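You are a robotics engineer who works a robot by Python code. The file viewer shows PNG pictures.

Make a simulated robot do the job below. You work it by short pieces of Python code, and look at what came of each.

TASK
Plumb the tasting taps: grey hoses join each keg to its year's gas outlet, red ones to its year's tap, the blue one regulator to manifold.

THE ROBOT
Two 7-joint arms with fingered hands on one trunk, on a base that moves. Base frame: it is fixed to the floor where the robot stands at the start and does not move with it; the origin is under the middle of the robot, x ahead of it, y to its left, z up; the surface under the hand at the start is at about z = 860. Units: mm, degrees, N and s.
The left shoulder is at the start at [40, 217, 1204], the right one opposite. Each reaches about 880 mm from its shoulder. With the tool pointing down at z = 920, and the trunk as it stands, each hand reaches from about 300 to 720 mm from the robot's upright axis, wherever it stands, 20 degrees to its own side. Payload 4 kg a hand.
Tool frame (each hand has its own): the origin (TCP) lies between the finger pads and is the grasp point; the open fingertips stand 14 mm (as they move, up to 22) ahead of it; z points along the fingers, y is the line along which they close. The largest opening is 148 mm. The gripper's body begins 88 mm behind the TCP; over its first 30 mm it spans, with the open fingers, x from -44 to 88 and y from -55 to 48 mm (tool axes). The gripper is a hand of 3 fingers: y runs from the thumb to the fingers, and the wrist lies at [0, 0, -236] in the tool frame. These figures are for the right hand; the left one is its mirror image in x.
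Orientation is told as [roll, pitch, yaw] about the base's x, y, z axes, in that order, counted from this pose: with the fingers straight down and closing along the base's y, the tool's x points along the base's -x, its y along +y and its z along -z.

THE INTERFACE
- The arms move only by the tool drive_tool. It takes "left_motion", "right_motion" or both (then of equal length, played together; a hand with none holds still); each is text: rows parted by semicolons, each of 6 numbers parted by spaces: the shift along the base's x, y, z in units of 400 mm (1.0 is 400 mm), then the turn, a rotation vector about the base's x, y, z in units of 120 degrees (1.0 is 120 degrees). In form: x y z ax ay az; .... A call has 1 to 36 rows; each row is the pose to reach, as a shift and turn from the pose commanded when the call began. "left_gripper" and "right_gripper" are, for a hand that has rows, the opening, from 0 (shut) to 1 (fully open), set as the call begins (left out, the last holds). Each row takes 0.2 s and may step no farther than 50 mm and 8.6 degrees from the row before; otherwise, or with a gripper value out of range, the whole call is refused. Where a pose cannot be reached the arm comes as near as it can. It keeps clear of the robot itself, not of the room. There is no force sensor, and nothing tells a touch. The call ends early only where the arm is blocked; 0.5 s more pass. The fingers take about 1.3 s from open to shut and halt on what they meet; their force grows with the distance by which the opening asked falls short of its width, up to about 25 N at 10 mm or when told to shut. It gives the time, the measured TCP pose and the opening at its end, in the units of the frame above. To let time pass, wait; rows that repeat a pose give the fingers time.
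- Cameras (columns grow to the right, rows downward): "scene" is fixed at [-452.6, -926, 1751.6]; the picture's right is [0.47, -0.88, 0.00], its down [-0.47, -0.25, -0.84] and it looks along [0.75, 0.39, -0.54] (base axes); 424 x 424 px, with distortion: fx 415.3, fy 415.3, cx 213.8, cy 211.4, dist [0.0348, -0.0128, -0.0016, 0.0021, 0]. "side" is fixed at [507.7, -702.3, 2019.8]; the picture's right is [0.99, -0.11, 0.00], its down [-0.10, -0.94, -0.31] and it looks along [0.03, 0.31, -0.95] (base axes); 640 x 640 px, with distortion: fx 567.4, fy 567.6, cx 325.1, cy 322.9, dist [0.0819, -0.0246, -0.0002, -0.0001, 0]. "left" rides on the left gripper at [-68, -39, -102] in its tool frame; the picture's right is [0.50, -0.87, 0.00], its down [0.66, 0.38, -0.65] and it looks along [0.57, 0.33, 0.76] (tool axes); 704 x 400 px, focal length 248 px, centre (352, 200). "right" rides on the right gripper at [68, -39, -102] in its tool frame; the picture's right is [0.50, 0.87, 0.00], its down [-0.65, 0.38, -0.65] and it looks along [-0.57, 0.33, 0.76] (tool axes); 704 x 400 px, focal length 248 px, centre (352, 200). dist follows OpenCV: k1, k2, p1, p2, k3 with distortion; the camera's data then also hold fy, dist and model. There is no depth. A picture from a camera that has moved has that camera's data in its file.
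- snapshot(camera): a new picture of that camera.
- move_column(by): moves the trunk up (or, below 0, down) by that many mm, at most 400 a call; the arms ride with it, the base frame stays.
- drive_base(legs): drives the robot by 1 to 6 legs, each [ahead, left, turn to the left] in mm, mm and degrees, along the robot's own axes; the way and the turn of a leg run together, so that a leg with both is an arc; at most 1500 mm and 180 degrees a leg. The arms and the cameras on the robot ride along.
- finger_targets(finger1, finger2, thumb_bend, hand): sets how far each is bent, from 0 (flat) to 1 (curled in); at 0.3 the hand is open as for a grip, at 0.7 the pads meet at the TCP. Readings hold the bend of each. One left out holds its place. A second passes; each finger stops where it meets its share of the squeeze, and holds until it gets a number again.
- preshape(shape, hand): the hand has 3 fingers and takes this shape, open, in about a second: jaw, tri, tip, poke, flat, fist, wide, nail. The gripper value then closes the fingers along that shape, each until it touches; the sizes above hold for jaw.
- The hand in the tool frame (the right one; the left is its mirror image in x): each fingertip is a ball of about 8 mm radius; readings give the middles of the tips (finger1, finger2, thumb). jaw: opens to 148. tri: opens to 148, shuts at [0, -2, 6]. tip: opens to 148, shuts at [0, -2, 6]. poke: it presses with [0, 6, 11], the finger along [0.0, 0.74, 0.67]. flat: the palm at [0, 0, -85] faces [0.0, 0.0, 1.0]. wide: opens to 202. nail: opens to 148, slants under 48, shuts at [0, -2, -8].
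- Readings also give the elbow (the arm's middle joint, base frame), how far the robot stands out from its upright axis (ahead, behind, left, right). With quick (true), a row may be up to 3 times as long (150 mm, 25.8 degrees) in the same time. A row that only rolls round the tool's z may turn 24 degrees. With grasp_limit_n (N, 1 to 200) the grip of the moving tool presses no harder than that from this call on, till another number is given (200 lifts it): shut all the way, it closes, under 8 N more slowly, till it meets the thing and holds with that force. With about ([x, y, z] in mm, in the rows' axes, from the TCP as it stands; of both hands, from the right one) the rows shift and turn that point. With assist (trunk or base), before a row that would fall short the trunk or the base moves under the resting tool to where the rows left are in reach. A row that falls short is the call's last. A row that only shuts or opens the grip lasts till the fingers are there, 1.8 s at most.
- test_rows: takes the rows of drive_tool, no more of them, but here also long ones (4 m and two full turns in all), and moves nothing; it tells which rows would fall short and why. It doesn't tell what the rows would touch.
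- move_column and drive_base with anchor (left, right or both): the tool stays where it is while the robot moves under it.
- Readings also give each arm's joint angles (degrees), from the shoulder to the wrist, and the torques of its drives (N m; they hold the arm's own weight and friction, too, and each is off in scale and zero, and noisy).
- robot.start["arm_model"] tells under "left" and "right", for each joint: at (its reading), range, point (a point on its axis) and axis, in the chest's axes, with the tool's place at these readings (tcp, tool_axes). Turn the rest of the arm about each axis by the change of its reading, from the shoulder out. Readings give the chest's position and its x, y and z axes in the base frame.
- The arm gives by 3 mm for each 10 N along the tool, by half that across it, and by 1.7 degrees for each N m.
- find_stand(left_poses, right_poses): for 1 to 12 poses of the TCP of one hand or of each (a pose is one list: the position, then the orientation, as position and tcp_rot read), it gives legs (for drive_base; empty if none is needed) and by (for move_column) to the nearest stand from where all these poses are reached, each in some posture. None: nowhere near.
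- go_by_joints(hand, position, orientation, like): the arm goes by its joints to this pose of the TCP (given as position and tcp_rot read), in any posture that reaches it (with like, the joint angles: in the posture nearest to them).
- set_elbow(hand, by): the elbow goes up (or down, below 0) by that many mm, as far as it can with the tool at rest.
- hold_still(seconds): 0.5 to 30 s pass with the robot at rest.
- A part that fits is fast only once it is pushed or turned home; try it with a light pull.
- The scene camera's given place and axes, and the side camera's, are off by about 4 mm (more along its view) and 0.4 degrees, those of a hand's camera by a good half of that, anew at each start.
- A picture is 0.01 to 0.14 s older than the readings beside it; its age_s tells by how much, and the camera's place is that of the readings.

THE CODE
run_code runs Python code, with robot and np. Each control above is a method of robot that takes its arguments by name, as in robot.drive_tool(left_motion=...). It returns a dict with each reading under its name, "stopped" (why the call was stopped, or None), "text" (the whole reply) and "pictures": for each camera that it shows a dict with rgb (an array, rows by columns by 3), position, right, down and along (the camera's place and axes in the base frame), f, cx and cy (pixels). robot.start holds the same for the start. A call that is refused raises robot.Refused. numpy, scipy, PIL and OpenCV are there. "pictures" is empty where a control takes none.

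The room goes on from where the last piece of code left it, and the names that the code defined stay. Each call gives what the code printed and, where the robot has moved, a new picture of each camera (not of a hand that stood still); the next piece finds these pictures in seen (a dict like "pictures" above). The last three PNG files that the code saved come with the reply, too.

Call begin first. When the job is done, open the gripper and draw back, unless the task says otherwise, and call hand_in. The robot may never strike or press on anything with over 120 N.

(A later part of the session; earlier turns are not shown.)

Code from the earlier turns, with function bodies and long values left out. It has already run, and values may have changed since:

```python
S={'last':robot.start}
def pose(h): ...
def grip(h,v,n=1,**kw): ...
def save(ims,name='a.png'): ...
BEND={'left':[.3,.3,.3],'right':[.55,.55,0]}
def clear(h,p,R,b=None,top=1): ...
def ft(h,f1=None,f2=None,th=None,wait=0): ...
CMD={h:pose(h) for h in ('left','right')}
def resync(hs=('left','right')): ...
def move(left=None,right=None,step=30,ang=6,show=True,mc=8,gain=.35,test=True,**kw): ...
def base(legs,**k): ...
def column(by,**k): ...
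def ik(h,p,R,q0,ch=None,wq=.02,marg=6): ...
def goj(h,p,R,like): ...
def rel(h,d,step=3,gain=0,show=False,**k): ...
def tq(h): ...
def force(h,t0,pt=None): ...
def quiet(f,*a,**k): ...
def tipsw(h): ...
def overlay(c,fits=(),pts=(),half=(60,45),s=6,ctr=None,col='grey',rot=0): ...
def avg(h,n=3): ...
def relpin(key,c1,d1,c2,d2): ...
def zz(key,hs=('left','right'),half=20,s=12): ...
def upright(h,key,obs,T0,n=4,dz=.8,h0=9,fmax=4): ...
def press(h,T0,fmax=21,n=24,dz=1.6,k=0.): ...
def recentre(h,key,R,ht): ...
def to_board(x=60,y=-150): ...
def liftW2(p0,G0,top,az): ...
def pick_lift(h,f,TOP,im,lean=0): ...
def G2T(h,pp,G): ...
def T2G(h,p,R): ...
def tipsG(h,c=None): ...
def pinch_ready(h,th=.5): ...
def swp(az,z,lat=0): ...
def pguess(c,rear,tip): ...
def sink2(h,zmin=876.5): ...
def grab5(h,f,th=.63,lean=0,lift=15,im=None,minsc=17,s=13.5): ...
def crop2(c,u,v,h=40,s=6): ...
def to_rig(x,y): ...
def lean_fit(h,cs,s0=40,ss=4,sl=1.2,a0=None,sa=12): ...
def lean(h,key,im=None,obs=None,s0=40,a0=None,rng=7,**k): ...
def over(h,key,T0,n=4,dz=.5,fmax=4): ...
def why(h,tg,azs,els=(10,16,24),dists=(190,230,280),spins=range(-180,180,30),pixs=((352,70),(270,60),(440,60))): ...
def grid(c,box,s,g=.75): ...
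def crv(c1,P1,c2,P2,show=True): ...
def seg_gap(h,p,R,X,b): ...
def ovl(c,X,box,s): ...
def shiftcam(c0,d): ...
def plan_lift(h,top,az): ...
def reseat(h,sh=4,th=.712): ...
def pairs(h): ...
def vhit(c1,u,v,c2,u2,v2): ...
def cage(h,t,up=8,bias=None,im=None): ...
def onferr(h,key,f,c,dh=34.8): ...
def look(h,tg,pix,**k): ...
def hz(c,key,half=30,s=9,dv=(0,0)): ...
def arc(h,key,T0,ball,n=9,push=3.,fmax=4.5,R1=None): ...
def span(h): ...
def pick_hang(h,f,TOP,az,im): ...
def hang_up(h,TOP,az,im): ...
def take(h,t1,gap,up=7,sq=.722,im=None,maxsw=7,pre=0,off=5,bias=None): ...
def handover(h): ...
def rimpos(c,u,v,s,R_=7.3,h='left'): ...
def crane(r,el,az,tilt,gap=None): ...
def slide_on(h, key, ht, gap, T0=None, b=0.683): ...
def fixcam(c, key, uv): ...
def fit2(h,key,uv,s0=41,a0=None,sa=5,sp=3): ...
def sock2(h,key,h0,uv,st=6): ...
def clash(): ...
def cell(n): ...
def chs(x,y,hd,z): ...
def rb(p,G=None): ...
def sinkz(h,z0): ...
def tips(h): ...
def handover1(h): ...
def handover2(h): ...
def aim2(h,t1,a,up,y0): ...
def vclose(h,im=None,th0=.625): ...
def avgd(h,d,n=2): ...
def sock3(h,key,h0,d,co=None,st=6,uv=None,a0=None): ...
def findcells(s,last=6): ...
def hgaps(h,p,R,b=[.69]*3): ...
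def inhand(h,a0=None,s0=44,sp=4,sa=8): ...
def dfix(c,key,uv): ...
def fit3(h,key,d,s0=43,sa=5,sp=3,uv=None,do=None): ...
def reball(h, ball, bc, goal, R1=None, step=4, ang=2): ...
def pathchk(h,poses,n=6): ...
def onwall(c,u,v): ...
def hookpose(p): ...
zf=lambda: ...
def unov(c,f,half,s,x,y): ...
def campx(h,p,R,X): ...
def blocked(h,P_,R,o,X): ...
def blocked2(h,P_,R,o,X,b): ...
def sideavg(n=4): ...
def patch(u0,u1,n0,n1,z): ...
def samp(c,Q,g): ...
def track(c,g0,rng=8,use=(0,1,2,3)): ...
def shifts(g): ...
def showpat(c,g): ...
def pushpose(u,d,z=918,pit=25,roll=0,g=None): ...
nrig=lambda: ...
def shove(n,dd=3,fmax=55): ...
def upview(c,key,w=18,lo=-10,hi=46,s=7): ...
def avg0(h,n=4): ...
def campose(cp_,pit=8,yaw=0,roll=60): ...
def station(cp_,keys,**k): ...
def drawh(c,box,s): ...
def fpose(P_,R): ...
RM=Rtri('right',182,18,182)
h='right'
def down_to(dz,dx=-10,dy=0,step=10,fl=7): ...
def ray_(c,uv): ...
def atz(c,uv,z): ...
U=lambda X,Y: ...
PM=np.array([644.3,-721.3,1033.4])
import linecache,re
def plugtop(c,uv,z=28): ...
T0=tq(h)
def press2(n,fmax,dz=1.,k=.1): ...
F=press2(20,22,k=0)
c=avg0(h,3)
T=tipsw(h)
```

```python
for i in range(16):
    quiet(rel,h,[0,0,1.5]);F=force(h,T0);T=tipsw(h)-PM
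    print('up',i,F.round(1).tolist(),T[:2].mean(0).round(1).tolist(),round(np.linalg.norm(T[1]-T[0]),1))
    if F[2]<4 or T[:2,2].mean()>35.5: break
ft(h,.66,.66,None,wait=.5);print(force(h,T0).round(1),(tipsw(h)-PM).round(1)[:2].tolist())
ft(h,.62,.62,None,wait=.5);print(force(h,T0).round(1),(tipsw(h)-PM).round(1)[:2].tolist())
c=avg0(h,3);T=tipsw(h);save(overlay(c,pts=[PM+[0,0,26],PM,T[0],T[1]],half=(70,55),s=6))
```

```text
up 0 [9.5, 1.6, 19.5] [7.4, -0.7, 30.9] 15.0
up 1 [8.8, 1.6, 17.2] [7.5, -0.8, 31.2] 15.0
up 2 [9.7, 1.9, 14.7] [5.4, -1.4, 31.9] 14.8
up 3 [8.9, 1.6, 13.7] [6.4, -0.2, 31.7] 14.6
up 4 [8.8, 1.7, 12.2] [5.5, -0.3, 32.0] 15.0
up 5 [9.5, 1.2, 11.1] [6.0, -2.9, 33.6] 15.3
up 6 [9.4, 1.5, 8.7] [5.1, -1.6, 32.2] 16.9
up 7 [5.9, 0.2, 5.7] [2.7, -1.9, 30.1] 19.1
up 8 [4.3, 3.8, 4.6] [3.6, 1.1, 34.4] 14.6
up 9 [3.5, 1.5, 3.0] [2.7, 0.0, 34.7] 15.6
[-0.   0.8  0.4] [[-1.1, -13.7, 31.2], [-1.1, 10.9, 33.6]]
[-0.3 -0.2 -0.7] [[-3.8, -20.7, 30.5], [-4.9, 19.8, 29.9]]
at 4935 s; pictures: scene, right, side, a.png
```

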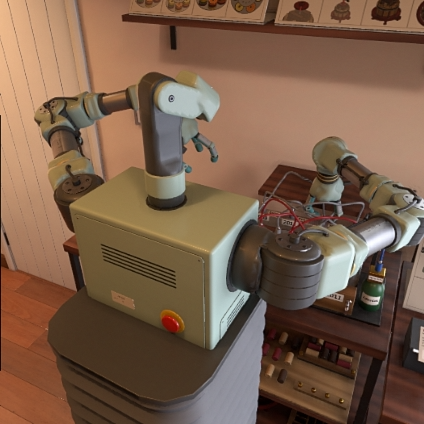

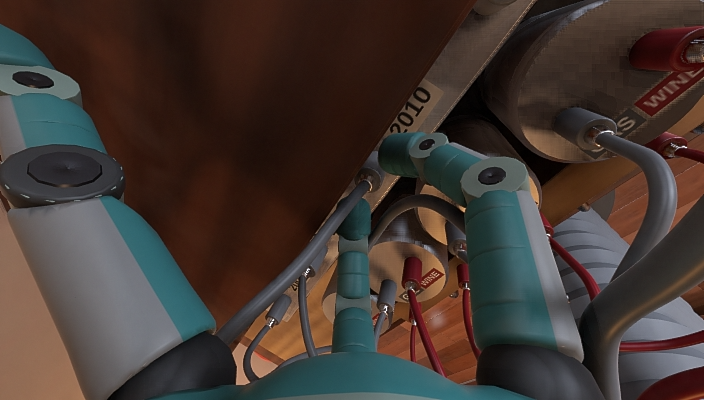

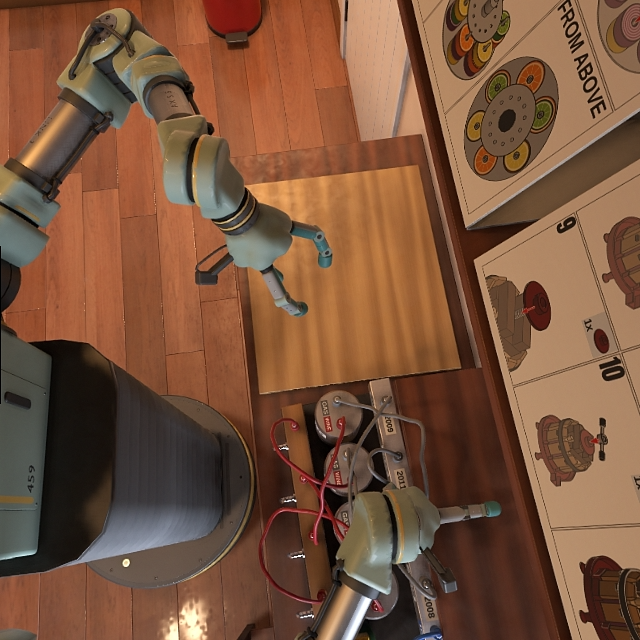

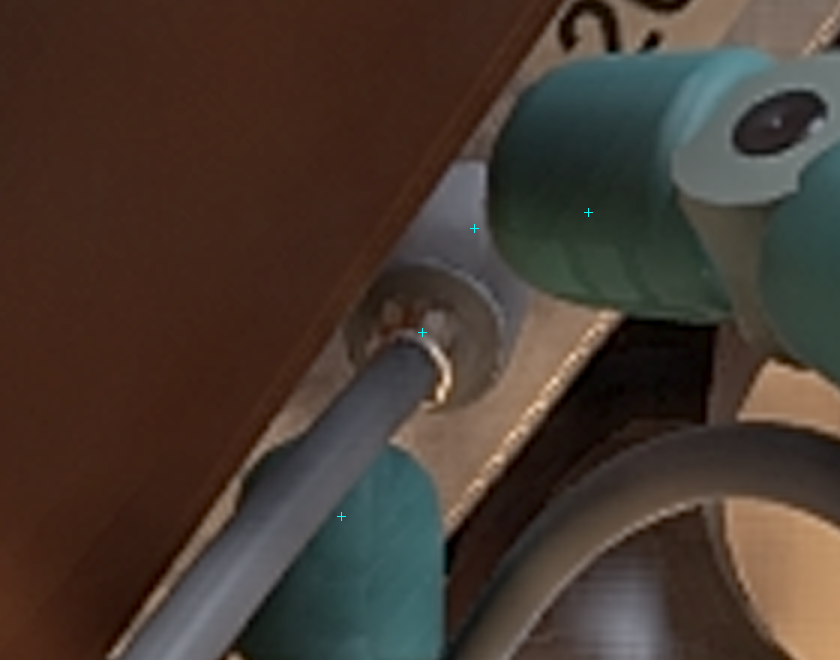

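```python
resync()
move(right=fpose(PM+[-1.5,0,36.5],RM),step=2,show=False,mc=None,gain=0);print((tipsw(h)-PM).round(1)[:2].tolist())
ft(h,.66,.66,None,wait=.5);T=tipsw(h)-PM;print(T.round(1)[:2].tolist())
d=np.array([-1.8,0,36.])-T[:2].mean(0);quiet(rel,h,d,step=2);print(d.round(1),(tipsw(h)-PM).round(1)[:2].tolist())
T0=tq(h);ft(h,.70,.70,None,wait=.5);print(force(h,T0).round(1),(tipsw(h)-PM).round(1)[:2].tolist())
c=avg0(h,3);T=tipsw(h);save(overlay(c,pts=[PM+[0,0,26],PM,T[0],T[1]],half=(70,55),s=6))
```

```text
[[-5.7, -20.5, 37.3], [-6.4, 18.4, 36.6]]
[[-1.9, -12.9, 38.0], [-3.8, 12.7, 38.4]]
[ 1.1  0.1 -2.2] [[-2.4, -13.9, 35.1], [-4.3, 11.7, 35.5]]
[-1.1  0.   2.2] [[0.6, -12.3, 35.1], [0.2, 10.2, 34.5]]
at 4939 s; pictures: scene, right, side, a.png
```

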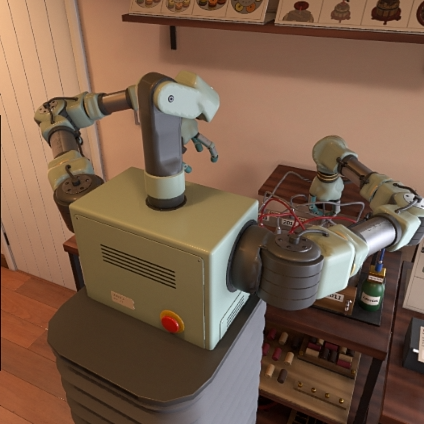

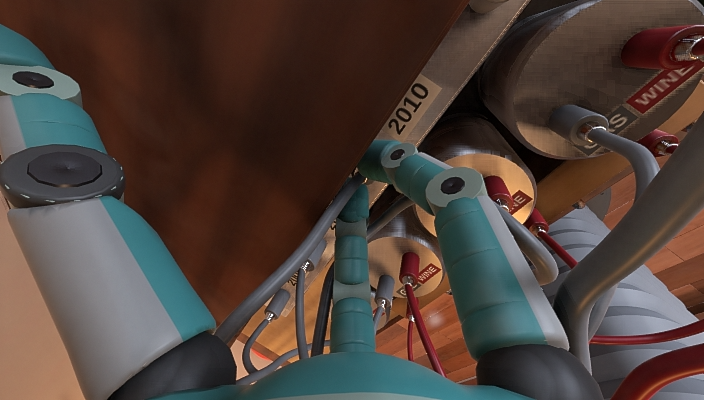

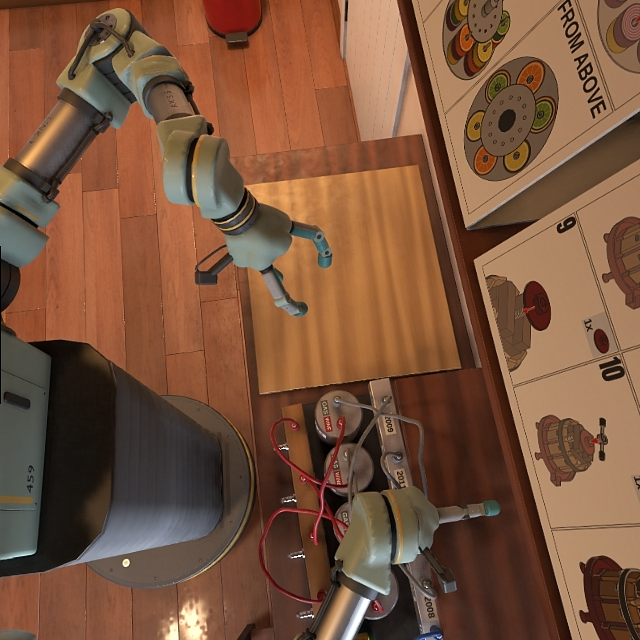

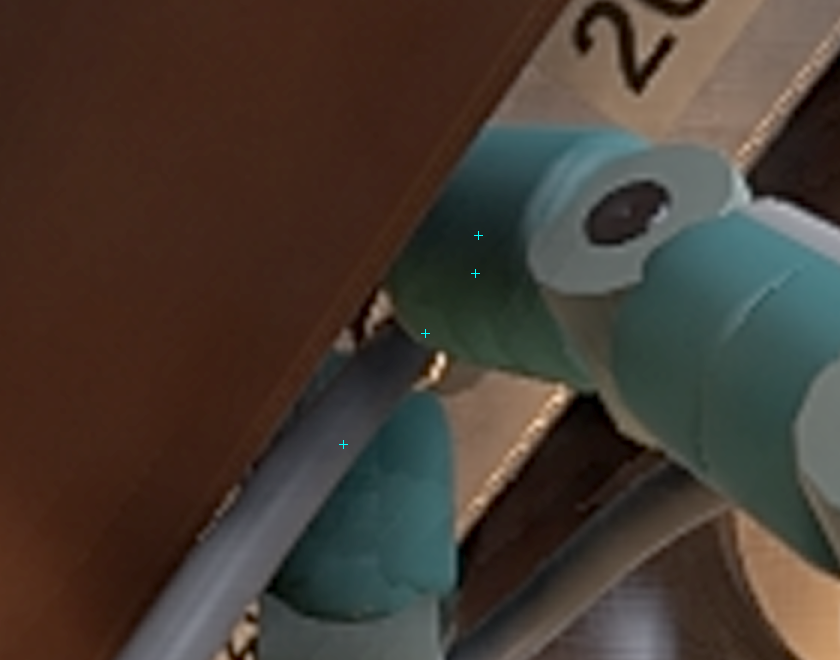

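```python
def press3(n,fmax,dz=1.1,k=.05):
    F=force(h,T0)
    for i in range(n):
        d=np.r_[np.clip(F[:2]*k,-.3,.3),-dz];quiet(rel,h,d);F=force(h,T0);T=tipsw(h)-PM;gp=np.linalg.norm(T[1]-T[0])
        print(i,F.round(1).tolist(),T[:2].mean(0).round(1).tolist(),round(gp,1))
        if F[2]>fmax or np.hypot(*F[:2])>8 or T[:2,2].mean()<29 or gp>27 or gp<18: break
    return F
F=press3(20,20)
c=avg0(h,3);T=tipsw(h);save(overlay(c,pts=[PM+[0,0,26],PM,T[0],T[1]],half=(70,55),s=6))
```

```text
0 [-2.9, -0.5, 4.5] [0.5, -1.0, 34.8] 22.5
1 [-0.6, 0.2, 5.4] [0.1, -1.0, 34.6] 22.5
2 [-2.6, -0.5, 7.7] [0.2, -1.0, 34.6] 22.5
3 [-1.2, -0.0, 7.6] [0.2, -0.9, 34.5] 22.5
4 [-1.4, 0.1, 9.4] [-0.9, 0.5, 31.7] 22.5
5 [-3.4, -0.7, 12.0] [-0.8, 0.6, 31.6] 22.5
6 [-3.8, -0.3, 13.3] [-0.7, 0.4, 31.9] 22.1
7 [0.1, -0.5, 11.2] [-0.2, 0.7, 34.1] 23.4
8 [-0.9, -0.6, 13.2] [-0.9, 0.3, 33.3] 22.9
9 [-1.0, -0.6, 14.3] [-1.1, 0.3, 33.2] 22.9
10 [-1.4, -0.7, 17.5] [-1.4, 0.2, 33.3] 22.7
11 [-3.1, -0.5, 20.0] [-2.1, 0.6, 32.2] 22.7
at 4944 s; pictures: scene, right, side, a.png
```

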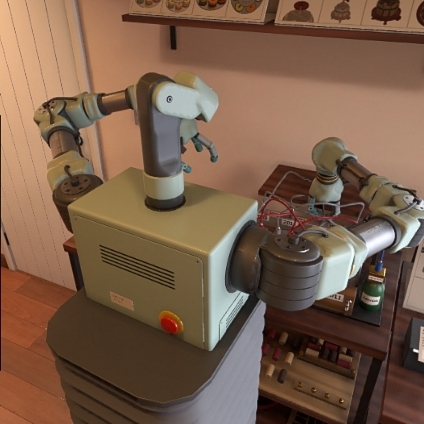

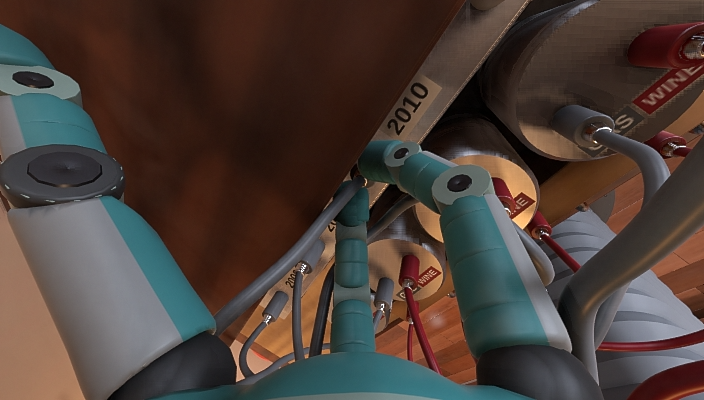

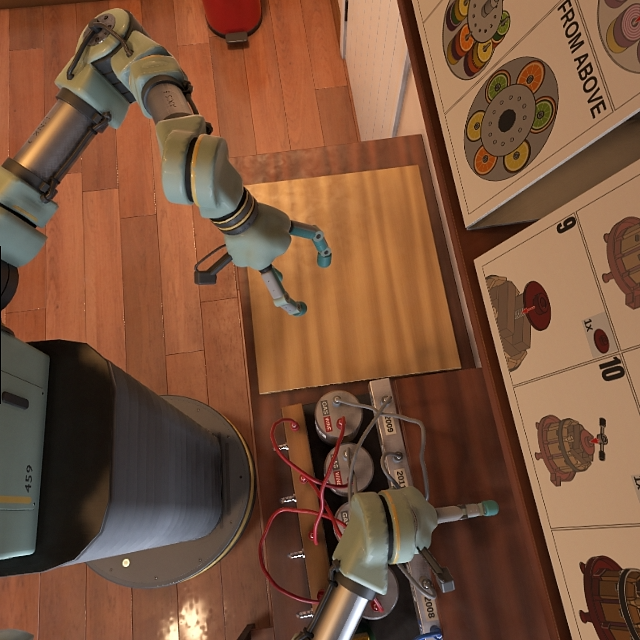

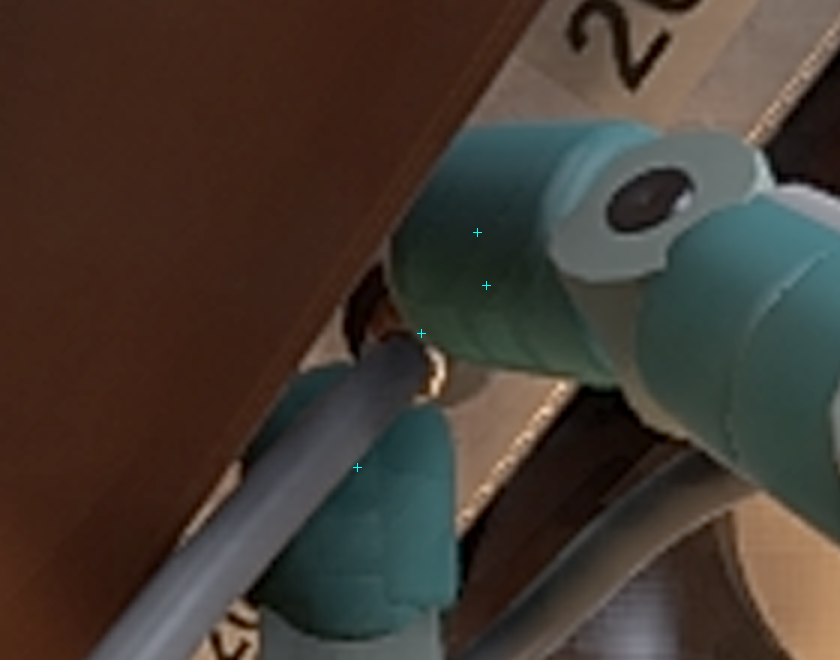

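```python
for i in range(10):
    quiet(rel,h,[0,0,1.8]);F=force(h,T0);T=tipsw(h)-PM
    print('up',i,F.round(1).tolist(),T[:2].mean(0).round(1).tolist(),round(np.linalg.norm(T[1]-T[0]),1))
    if F[2]<6 or T[:2,2].mean()>35.5: break
ft(h,.62,.62,None,wait=.5);print(force(h,T0).round(1),(tipsw(h)-PM).round(1)[:2].tolist())
resync();move(right=fpose(PM+[-9,0,40],RM),step=2,show=False,mc=None,gain=0)
c=avg0(h,3);T=tipsw(h);save(overlay(c,pts=[PM+[0,0,26],PM,T[0],T[1]],half=(70,55),s=6))
```

```text
up 0 [-5.5, 0.1, 18.7] [-0.4, -0.1, 32.2] 20.9
up 1 [-2.0, 0.2, 14.8] [-1.5, -0.8, 33.2] 20.9
up 2 [-2.2, 0.4, 13.4] [-1.2, -0.7, 32.8] 21.1
up 3 [-1.6, 0.8, 10.1] [-0.3, -0.9, 33.1] 21.9
up 4 [0.7, 1.6, 6.0] [-0.0, -1.1, 33.4] 21.9
[ 0.5  0.3 -0.1] [[-4.9, -20.8, 30.6], [-7.5, 19.4, 31.1]]
at 4950 s; pictures: scene, right, side, a.png
```

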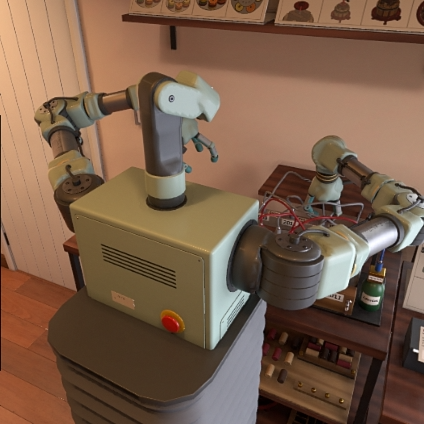

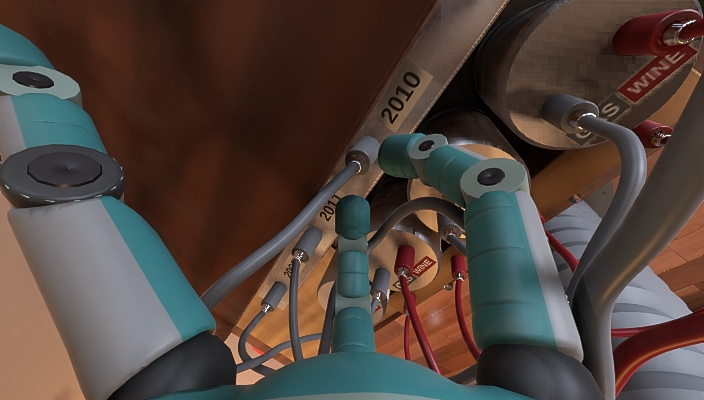

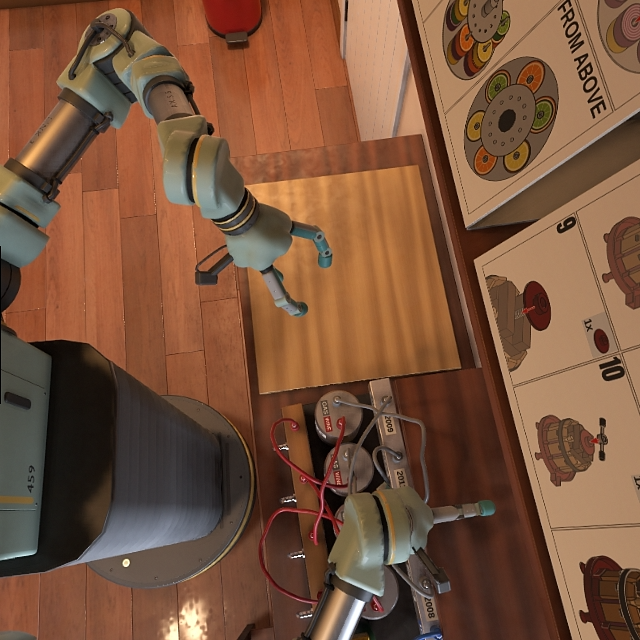

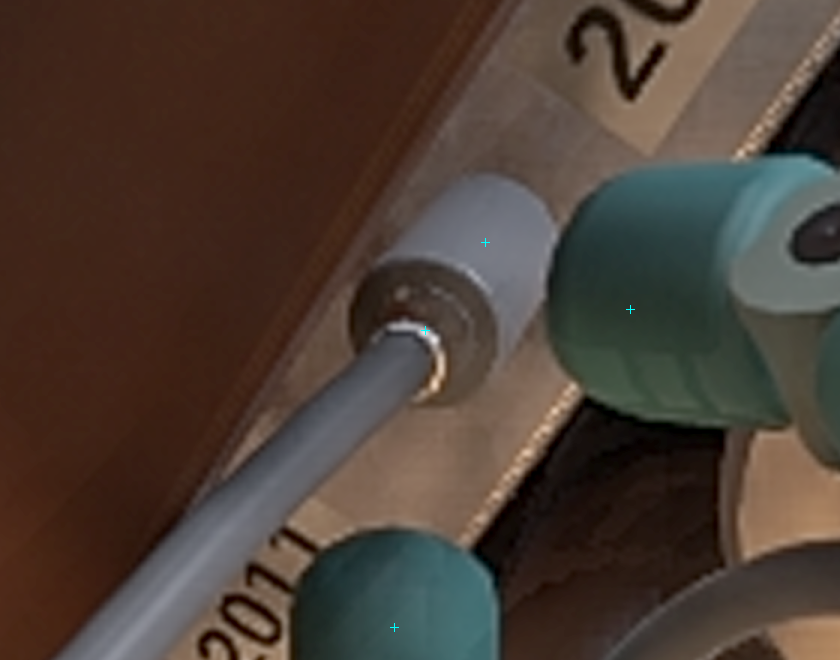

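```python
ft(h,.645,.645,None,wait=.5)
down_to(110,dx=-10,step=10)
```

```text
[[0.3, 0.4, -0.3], [-0.1, 0.3, 0.0], [1.1, 0.9, -0.9], [0.4, 0.9, 0.0], [-0.2, 0.4, -0.2], [-0.3, 0.5, 0.4], [-0.9, 0.1, 0.4], [-0.8, 0.3, 0.6]]
at 4958 s; pictures: scene, right, side
```

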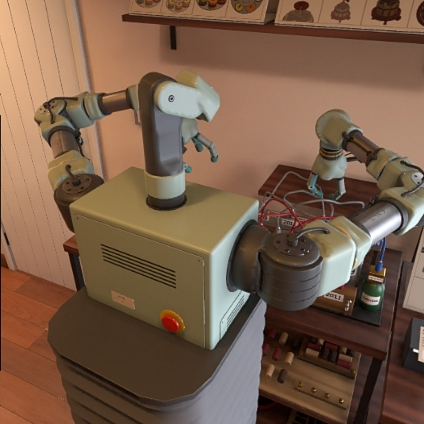

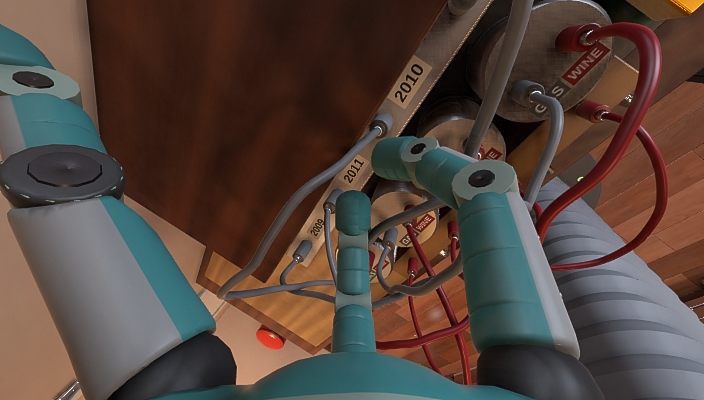

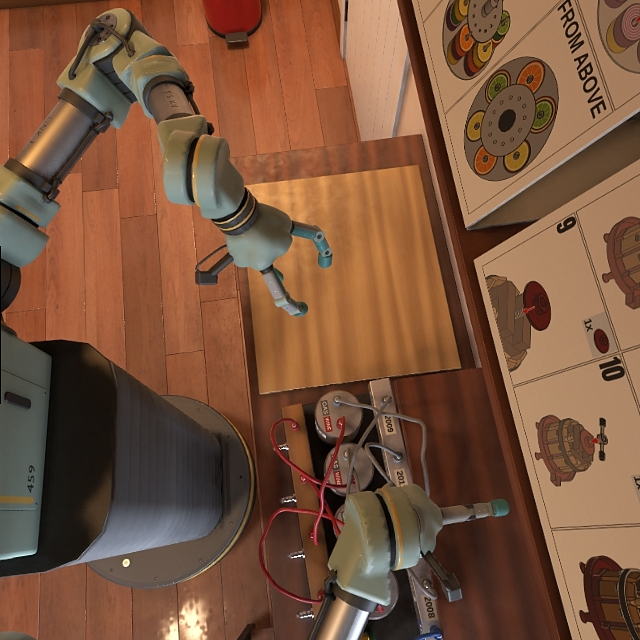

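```python
down_to(205,dx=-12,step=12);print(clear(h,*pose(h)))
```

```text
[[-0.3, -0.1, 0.1], [0.0, 0.1, -0.4], [-0.6, -0.1, 0.4], [-0.2, 0.1, -0.3], [-0.5, 0.1, 0.0], [-0.5, 0.1, 0.2], [-1.2, -0.1, 0.6], [-0.5, -0.0, 0.5]]
(45.5, 'upper', 'wrist')
at 4966 s; pictures: scene, right, side
```

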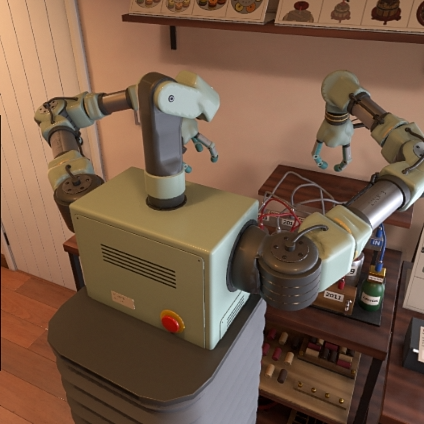

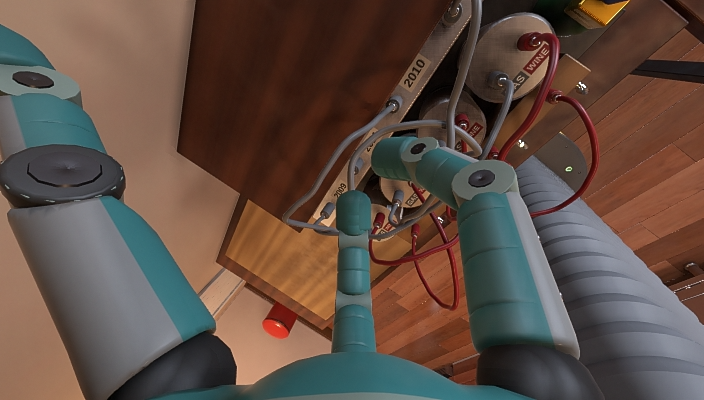

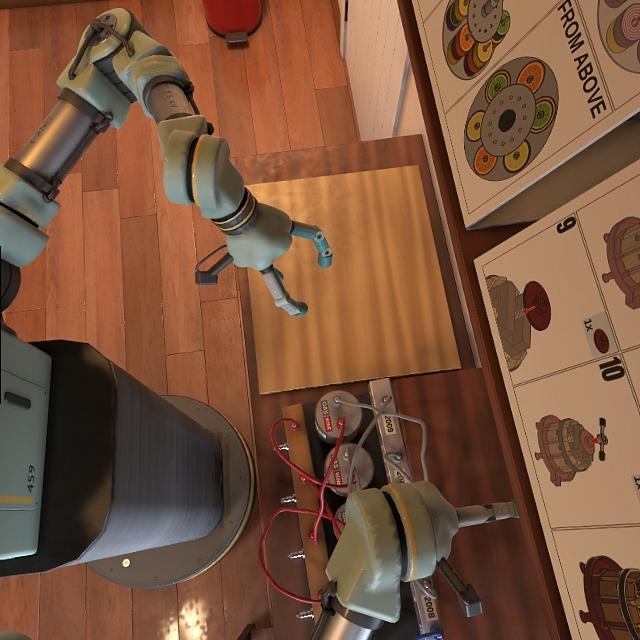

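```python
T0=tq(h)
move(right=(CMD[h][0]+[-30,0,22],RM),step=8,show=False)
print(force(h,T0).round(1),clear(h,*pose(h)))
base([[-420,0,0]])
base([[0,100,0]])
ids=[int(k[4:]) for k in linecache.cache if re.fullmatch(r'code\d+',k) and ('campose(' in ''.join(linecache.cache[k][2]) or 'station(' in ''.join(linecache.cache[k][2]))]
print(ids)
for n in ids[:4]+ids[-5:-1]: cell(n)
```

```text
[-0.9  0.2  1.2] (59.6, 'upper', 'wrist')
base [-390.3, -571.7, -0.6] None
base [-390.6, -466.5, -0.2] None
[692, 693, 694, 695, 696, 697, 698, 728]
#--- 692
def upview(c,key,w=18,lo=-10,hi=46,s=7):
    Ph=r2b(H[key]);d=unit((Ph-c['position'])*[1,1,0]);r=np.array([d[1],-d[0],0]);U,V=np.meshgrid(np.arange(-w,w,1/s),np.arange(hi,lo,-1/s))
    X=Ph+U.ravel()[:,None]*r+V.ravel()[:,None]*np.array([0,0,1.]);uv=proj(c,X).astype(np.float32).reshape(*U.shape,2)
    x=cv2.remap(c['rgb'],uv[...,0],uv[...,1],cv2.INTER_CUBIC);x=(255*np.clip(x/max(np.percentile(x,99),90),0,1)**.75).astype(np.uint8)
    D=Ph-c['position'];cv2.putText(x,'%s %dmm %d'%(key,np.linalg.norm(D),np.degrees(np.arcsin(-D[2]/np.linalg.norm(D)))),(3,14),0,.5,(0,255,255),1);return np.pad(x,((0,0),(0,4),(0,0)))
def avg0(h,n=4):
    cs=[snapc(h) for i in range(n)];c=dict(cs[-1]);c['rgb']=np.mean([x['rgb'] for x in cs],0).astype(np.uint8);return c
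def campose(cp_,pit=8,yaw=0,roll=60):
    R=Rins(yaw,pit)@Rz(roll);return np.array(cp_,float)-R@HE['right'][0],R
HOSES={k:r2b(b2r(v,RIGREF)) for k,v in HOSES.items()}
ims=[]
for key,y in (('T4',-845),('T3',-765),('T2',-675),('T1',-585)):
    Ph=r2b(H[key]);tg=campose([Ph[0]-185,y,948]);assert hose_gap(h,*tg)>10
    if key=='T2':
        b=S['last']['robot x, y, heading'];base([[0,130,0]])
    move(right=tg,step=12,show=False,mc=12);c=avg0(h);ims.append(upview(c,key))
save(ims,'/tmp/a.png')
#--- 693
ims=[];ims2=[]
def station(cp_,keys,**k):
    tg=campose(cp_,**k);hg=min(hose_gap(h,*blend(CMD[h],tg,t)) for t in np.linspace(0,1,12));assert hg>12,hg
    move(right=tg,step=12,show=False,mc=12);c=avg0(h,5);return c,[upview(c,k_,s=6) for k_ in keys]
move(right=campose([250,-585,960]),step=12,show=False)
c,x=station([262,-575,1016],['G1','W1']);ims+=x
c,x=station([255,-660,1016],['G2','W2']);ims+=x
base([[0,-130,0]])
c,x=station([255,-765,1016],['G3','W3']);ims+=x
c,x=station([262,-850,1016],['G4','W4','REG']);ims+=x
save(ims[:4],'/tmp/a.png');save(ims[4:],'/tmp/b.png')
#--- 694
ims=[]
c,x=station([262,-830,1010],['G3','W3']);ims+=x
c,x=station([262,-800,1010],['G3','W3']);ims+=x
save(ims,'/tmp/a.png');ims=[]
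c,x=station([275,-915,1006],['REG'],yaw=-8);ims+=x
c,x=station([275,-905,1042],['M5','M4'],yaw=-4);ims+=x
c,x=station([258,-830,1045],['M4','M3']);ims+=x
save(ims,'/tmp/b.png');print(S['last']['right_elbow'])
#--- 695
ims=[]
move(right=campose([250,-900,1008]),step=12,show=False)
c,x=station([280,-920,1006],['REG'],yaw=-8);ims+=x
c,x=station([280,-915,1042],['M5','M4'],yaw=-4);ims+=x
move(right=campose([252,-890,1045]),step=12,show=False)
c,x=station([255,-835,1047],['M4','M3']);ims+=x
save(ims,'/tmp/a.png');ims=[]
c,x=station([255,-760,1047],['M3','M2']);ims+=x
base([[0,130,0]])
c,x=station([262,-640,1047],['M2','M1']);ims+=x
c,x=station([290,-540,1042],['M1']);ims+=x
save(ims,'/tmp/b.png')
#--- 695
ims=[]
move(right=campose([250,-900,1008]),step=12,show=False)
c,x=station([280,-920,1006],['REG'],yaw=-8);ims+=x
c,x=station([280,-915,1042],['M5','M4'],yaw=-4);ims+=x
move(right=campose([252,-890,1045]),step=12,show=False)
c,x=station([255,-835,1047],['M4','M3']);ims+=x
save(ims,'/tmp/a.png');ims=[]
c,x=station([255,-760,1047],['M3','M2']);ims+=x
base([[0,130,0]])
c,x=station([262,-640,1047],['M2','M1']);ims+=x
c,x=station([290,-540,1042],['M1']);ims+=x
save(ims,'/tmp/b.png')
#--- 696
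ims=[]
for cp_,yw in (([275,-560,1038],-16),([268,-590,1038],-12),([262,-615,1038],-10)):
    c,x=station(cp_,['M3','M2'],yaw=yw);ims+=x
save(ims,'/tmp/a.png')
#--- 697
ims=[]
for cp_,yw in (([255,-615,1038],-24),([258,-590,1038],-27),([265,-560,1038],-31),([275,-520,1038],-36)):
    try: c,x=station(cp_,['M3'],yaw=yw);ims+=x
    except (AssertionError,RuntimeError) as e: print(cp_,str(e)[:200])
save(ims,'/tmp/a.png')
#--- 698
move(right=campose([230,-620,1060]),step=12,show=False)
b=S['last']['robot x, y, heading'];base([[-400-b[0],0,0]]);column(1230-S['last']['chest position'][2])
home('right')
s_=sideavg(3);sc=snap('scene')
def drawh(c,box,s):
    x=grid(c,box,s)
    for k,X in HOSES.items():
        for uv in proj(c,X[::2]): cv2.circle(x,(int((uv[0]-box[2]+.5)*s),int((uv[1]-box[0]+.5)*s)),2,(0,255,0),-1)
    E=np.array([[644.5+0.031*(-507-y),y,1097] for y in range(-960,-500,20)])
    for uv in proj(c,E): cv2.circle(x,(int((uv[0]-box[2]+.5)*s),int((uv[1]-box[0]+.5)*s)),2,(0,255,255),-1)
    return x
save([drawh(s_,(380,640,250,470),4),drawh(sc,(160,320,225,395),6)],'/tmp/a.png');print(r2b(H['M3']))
at 4973 s; pictures: scene, right, left, side
```

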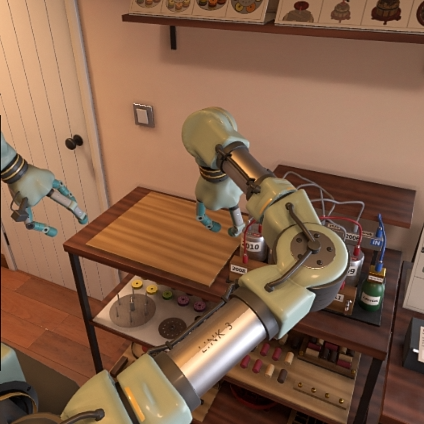

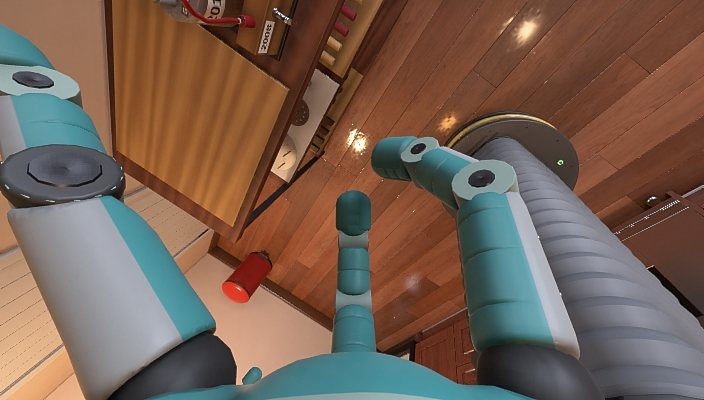

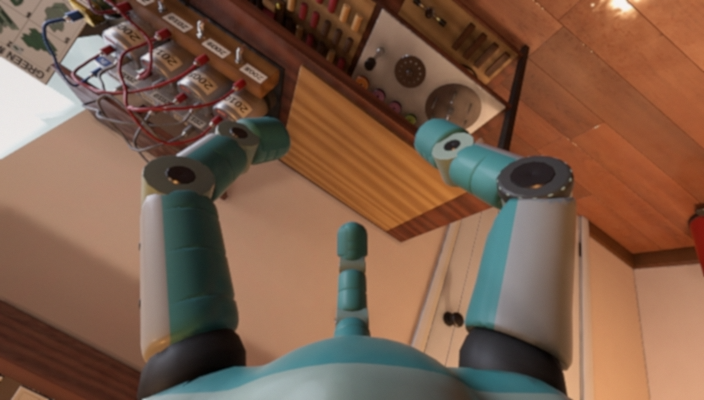

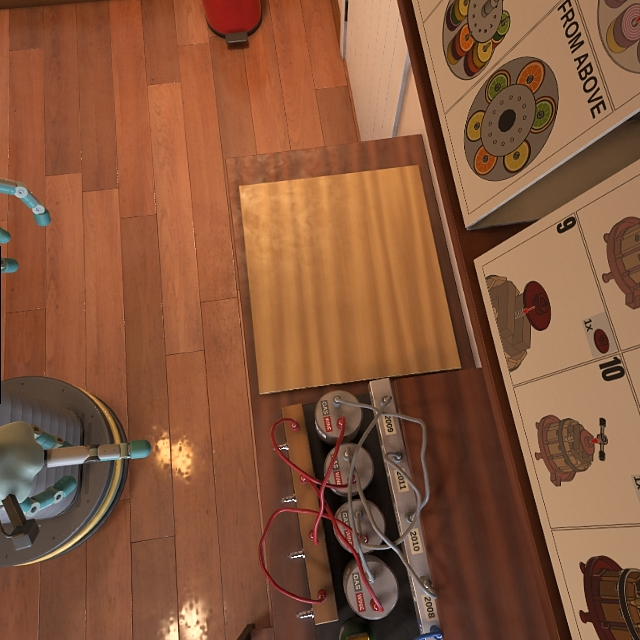

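```python
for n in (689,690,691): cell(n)
print(S['last']['chest position'],pose('left')[0],pose('right')[0])
```

```text
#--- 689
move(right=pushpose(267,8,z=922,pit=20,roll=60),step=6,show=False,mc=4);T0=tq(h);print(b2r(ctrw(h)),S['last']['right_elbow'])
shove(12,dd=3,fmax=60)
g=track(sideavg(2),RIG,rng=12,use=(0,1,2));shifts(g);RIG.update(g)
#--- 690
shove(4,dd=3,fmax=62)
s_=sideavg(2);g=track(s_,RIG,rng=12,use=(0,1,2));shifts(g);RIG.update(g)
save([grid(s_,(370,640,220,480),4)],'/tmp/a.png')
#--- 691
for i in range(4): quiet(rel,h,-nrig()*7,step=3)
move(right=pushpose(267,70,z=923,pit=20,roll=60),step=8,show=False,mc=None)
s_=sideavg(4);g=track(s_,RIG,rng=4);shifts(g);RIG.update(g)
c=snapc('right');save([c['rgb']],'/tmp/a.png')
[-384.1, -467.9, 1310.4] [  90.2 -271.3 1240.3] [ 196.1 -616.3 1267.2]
at 4973 s; pictures: none, as the robot has not moved
```

```python
grip(h,0.,n=2);BEND[h]=[.7]*3
move(right=(CMD[h][0]+[-70,0,0],RM),step=15,show=False)
column(1160-S['last']['chest position'][2])
p,R=campose([20,-620,1060]);print(p)
q,e=ik(h,p,R,[76,34,-104,122,28,-100,14]);print(np.round(q),e)
```

```text
chest [-384.7, -468.9, 1161.8] None
[ 124.95 -552.49 1082.59]
[  61.   20.  -71.  138.   46. -150.    8.] 15.820510448053438
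at 4981 s; pictures: scene, right, left, side
```

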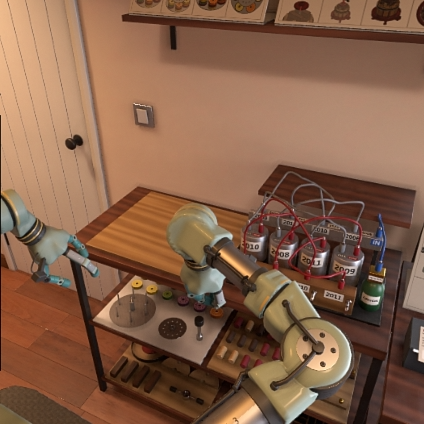

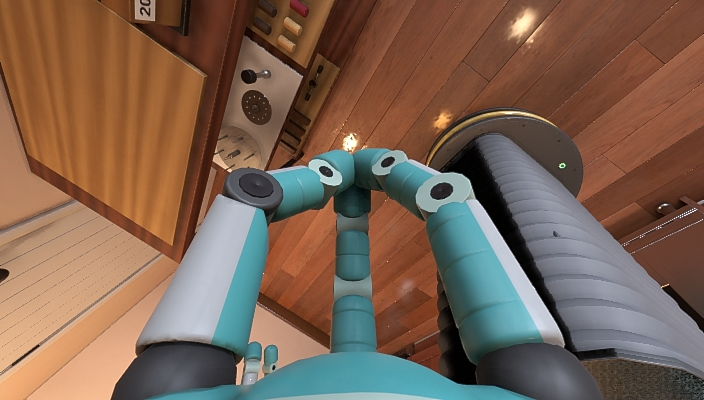

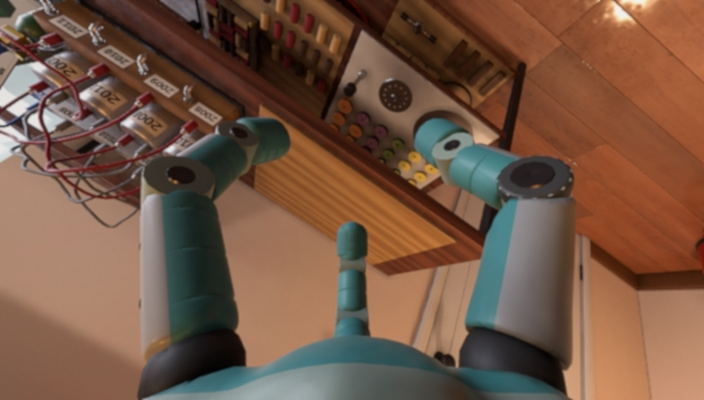

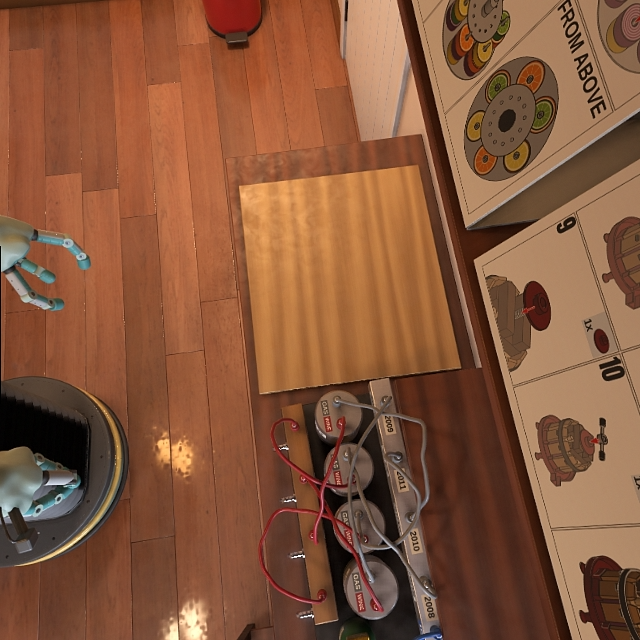

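```python
for cp_ in ([60,-650,1040],[90,-650,1040],[110,-650,1040],[90,-700,1040],[120,-620,1040]):
    p,R=campose(cp_);q,e=ik(h,p,R,[76,34,-104,122,28,-100,14]);print(cp_,p.round(),np.round(q),round(e,1))
ids=[int(k[4:]) for k in linecache.cache if re.fullmatch(r'code\d+',k) and '76,34,-104' in ''.join(linecache.cache[k][2])];print(ids)
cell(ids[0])
```

```text
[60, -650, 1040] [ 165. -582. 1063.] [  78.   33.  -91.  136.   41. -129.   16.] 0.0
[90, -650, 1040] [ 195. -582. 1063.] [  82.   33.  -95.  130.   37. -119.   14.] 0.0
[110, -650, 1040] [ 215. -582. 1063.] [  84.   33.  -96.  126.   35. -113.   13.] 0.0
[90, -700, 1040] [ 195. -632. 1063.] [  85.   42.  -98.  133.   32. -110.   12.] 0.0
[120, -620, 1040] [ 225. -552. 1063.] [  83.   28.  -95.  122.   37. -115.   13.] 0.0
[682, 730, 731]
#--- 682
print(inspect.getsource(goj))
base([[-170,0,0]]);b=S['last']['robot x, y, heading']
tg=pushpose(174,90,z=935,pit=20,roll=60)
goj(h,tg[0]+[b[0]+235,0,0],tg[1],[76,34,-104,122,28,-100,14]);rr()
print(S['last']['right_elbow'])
at 4981 s; pictures: none, as the robot has not moved
```

```python
p,R=campose([60,-660,1040]);goj(h,p,R,[76,34,-104,122,28,-100,14])
b=S['last']['robot x, y, heading'];base([[-253-b[0],0,0]])
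ims=[]
for cp_,yw in (([255,-615,1038],-24),([258,-590,1038],-27),([265,-560,1038],-31)):
    try: c,x=station(cp_,['M3'],yaw=yw);ims+=x
    except (AssertionError,RuntimeError) as e: print(cp_,str(e)[:200])
save(ims,'/tmp/a.png')
```

```text
plan [  79.   35.  -93.  137.   40. -127.   16.] 0.0
right [ 164.7 -593.9 1062.6] [-74.  -59.   76.2] gap 0.0 q [  75   35  -87  138   40 -128   13] elb [ -41 -874 1081]
base [-249.4, -472.9, -0.1] None
  OFF right [-3.13  0.31  1.61] 0.4
at 4990 s; pictures: scene, right, left, side, a.png
```

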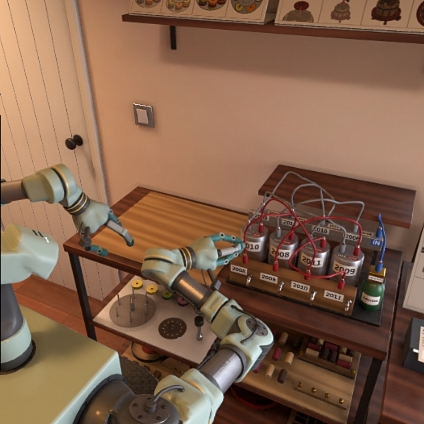

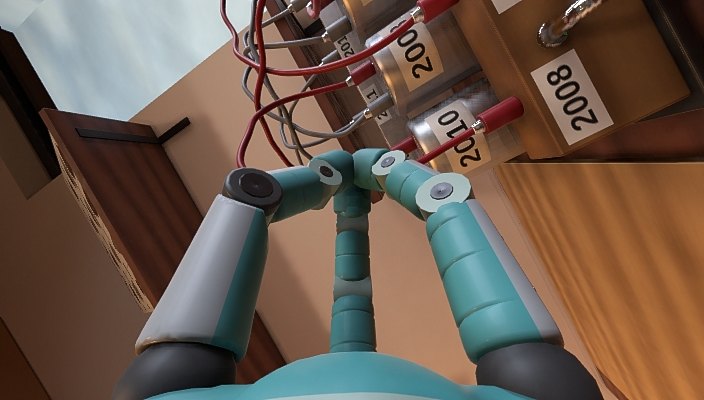

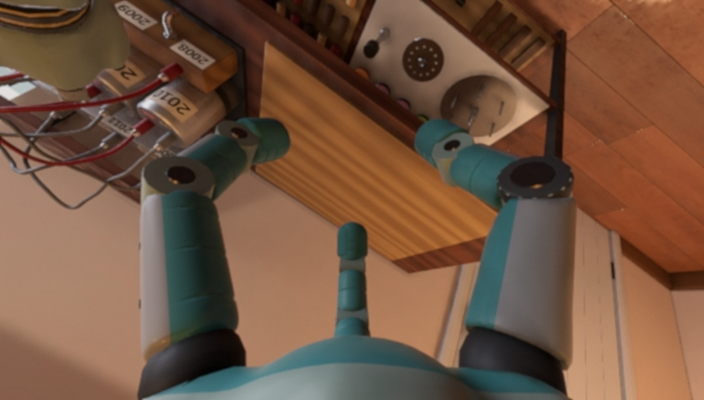

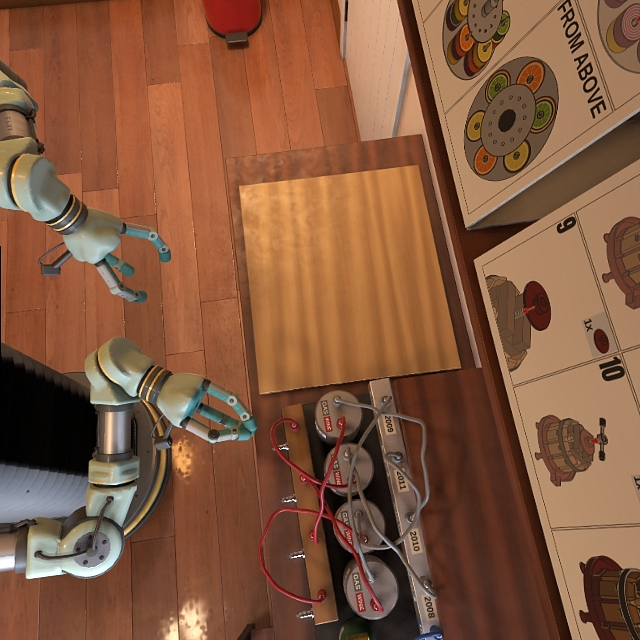

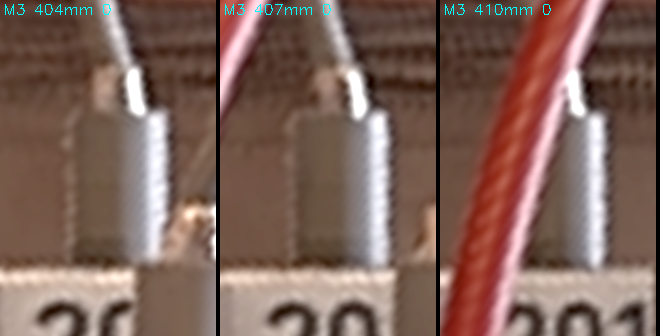

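```python
ims=[]
def st(cp_,keys,**k):
    try: c,x=station(cp_,keys,**k);return x
    except (AssertionError,RuntimeError) as e: print(cp_,str(e)[:200]);return []
ims+=st([290,-540,1042],['M1'])
ims+=st([262,-590,1038],['M2'],yaw=-12)
ims+=st([262,-640,1047],['M2','M1'])
save(ims,'/tmp/a.png');ims=[]
ims+=st([262,-575,1016],['G1','W1'])
ims+=st([255,-660,1016],['G2','W2'])
save(ims,'/tmp/b.png')
```

```text
at 4999 s; pictures: scene, right, side, a.png, b.png
```

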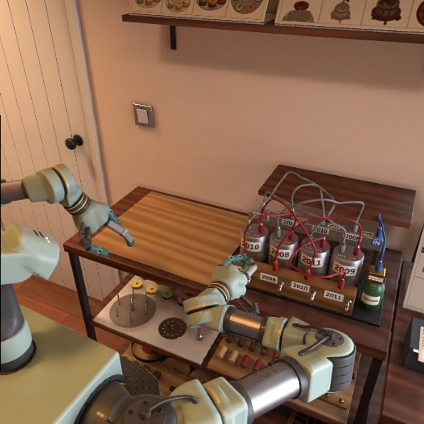

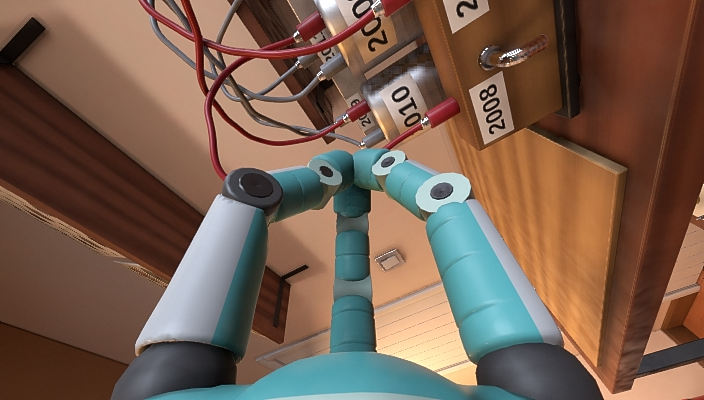

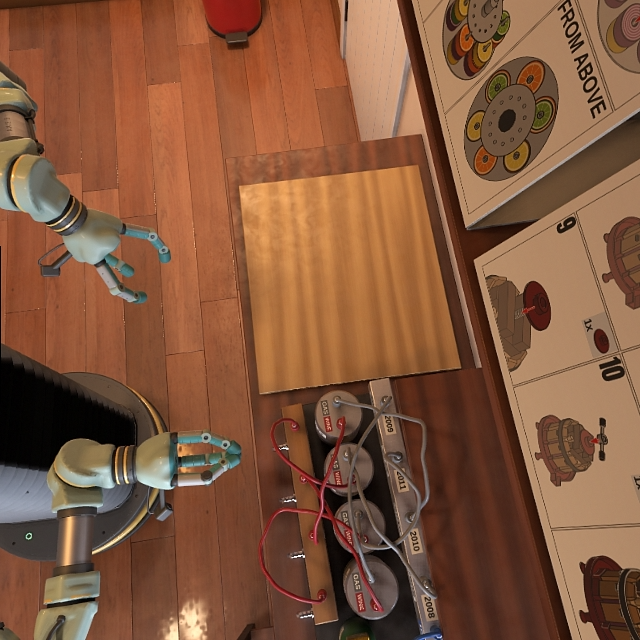

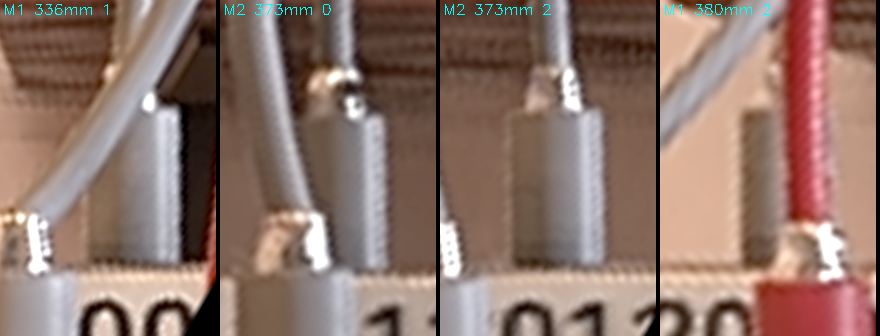

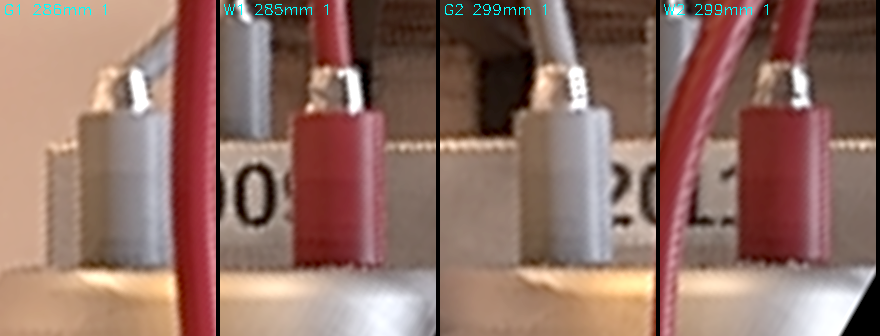

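```python
base([[0,-130,0]])
ims=[]
move(right=campose([250,-790,1012]),step=12,show=False)
ims+=st([260,-800,1010],['G3','W3'])
move(right=campose([250,-850,1016]),step=12,show=False)
ims+=st([262,-850,1016],['G4','W4'])
save(ims,'/tmp/a.png');ims=[]
move(right=campose([250,-900,1008]),step=12,show=False)
ims+=st([280,-920,1006],['REG'],yaw=-8)
ims+=st([280,-915,1042],['M5','M4'],yaw=-4)
move(right=campose([252,-890,1045]),step=12,show=False)
ims+=st([255,-835,1047],['M4'])
save(ims,'/tmp/b.png')
```

```text
base [-248.5, -598.3, -0.4] None
at 5012 s; pictures: scene, right, left, side, a.png, b.png
```

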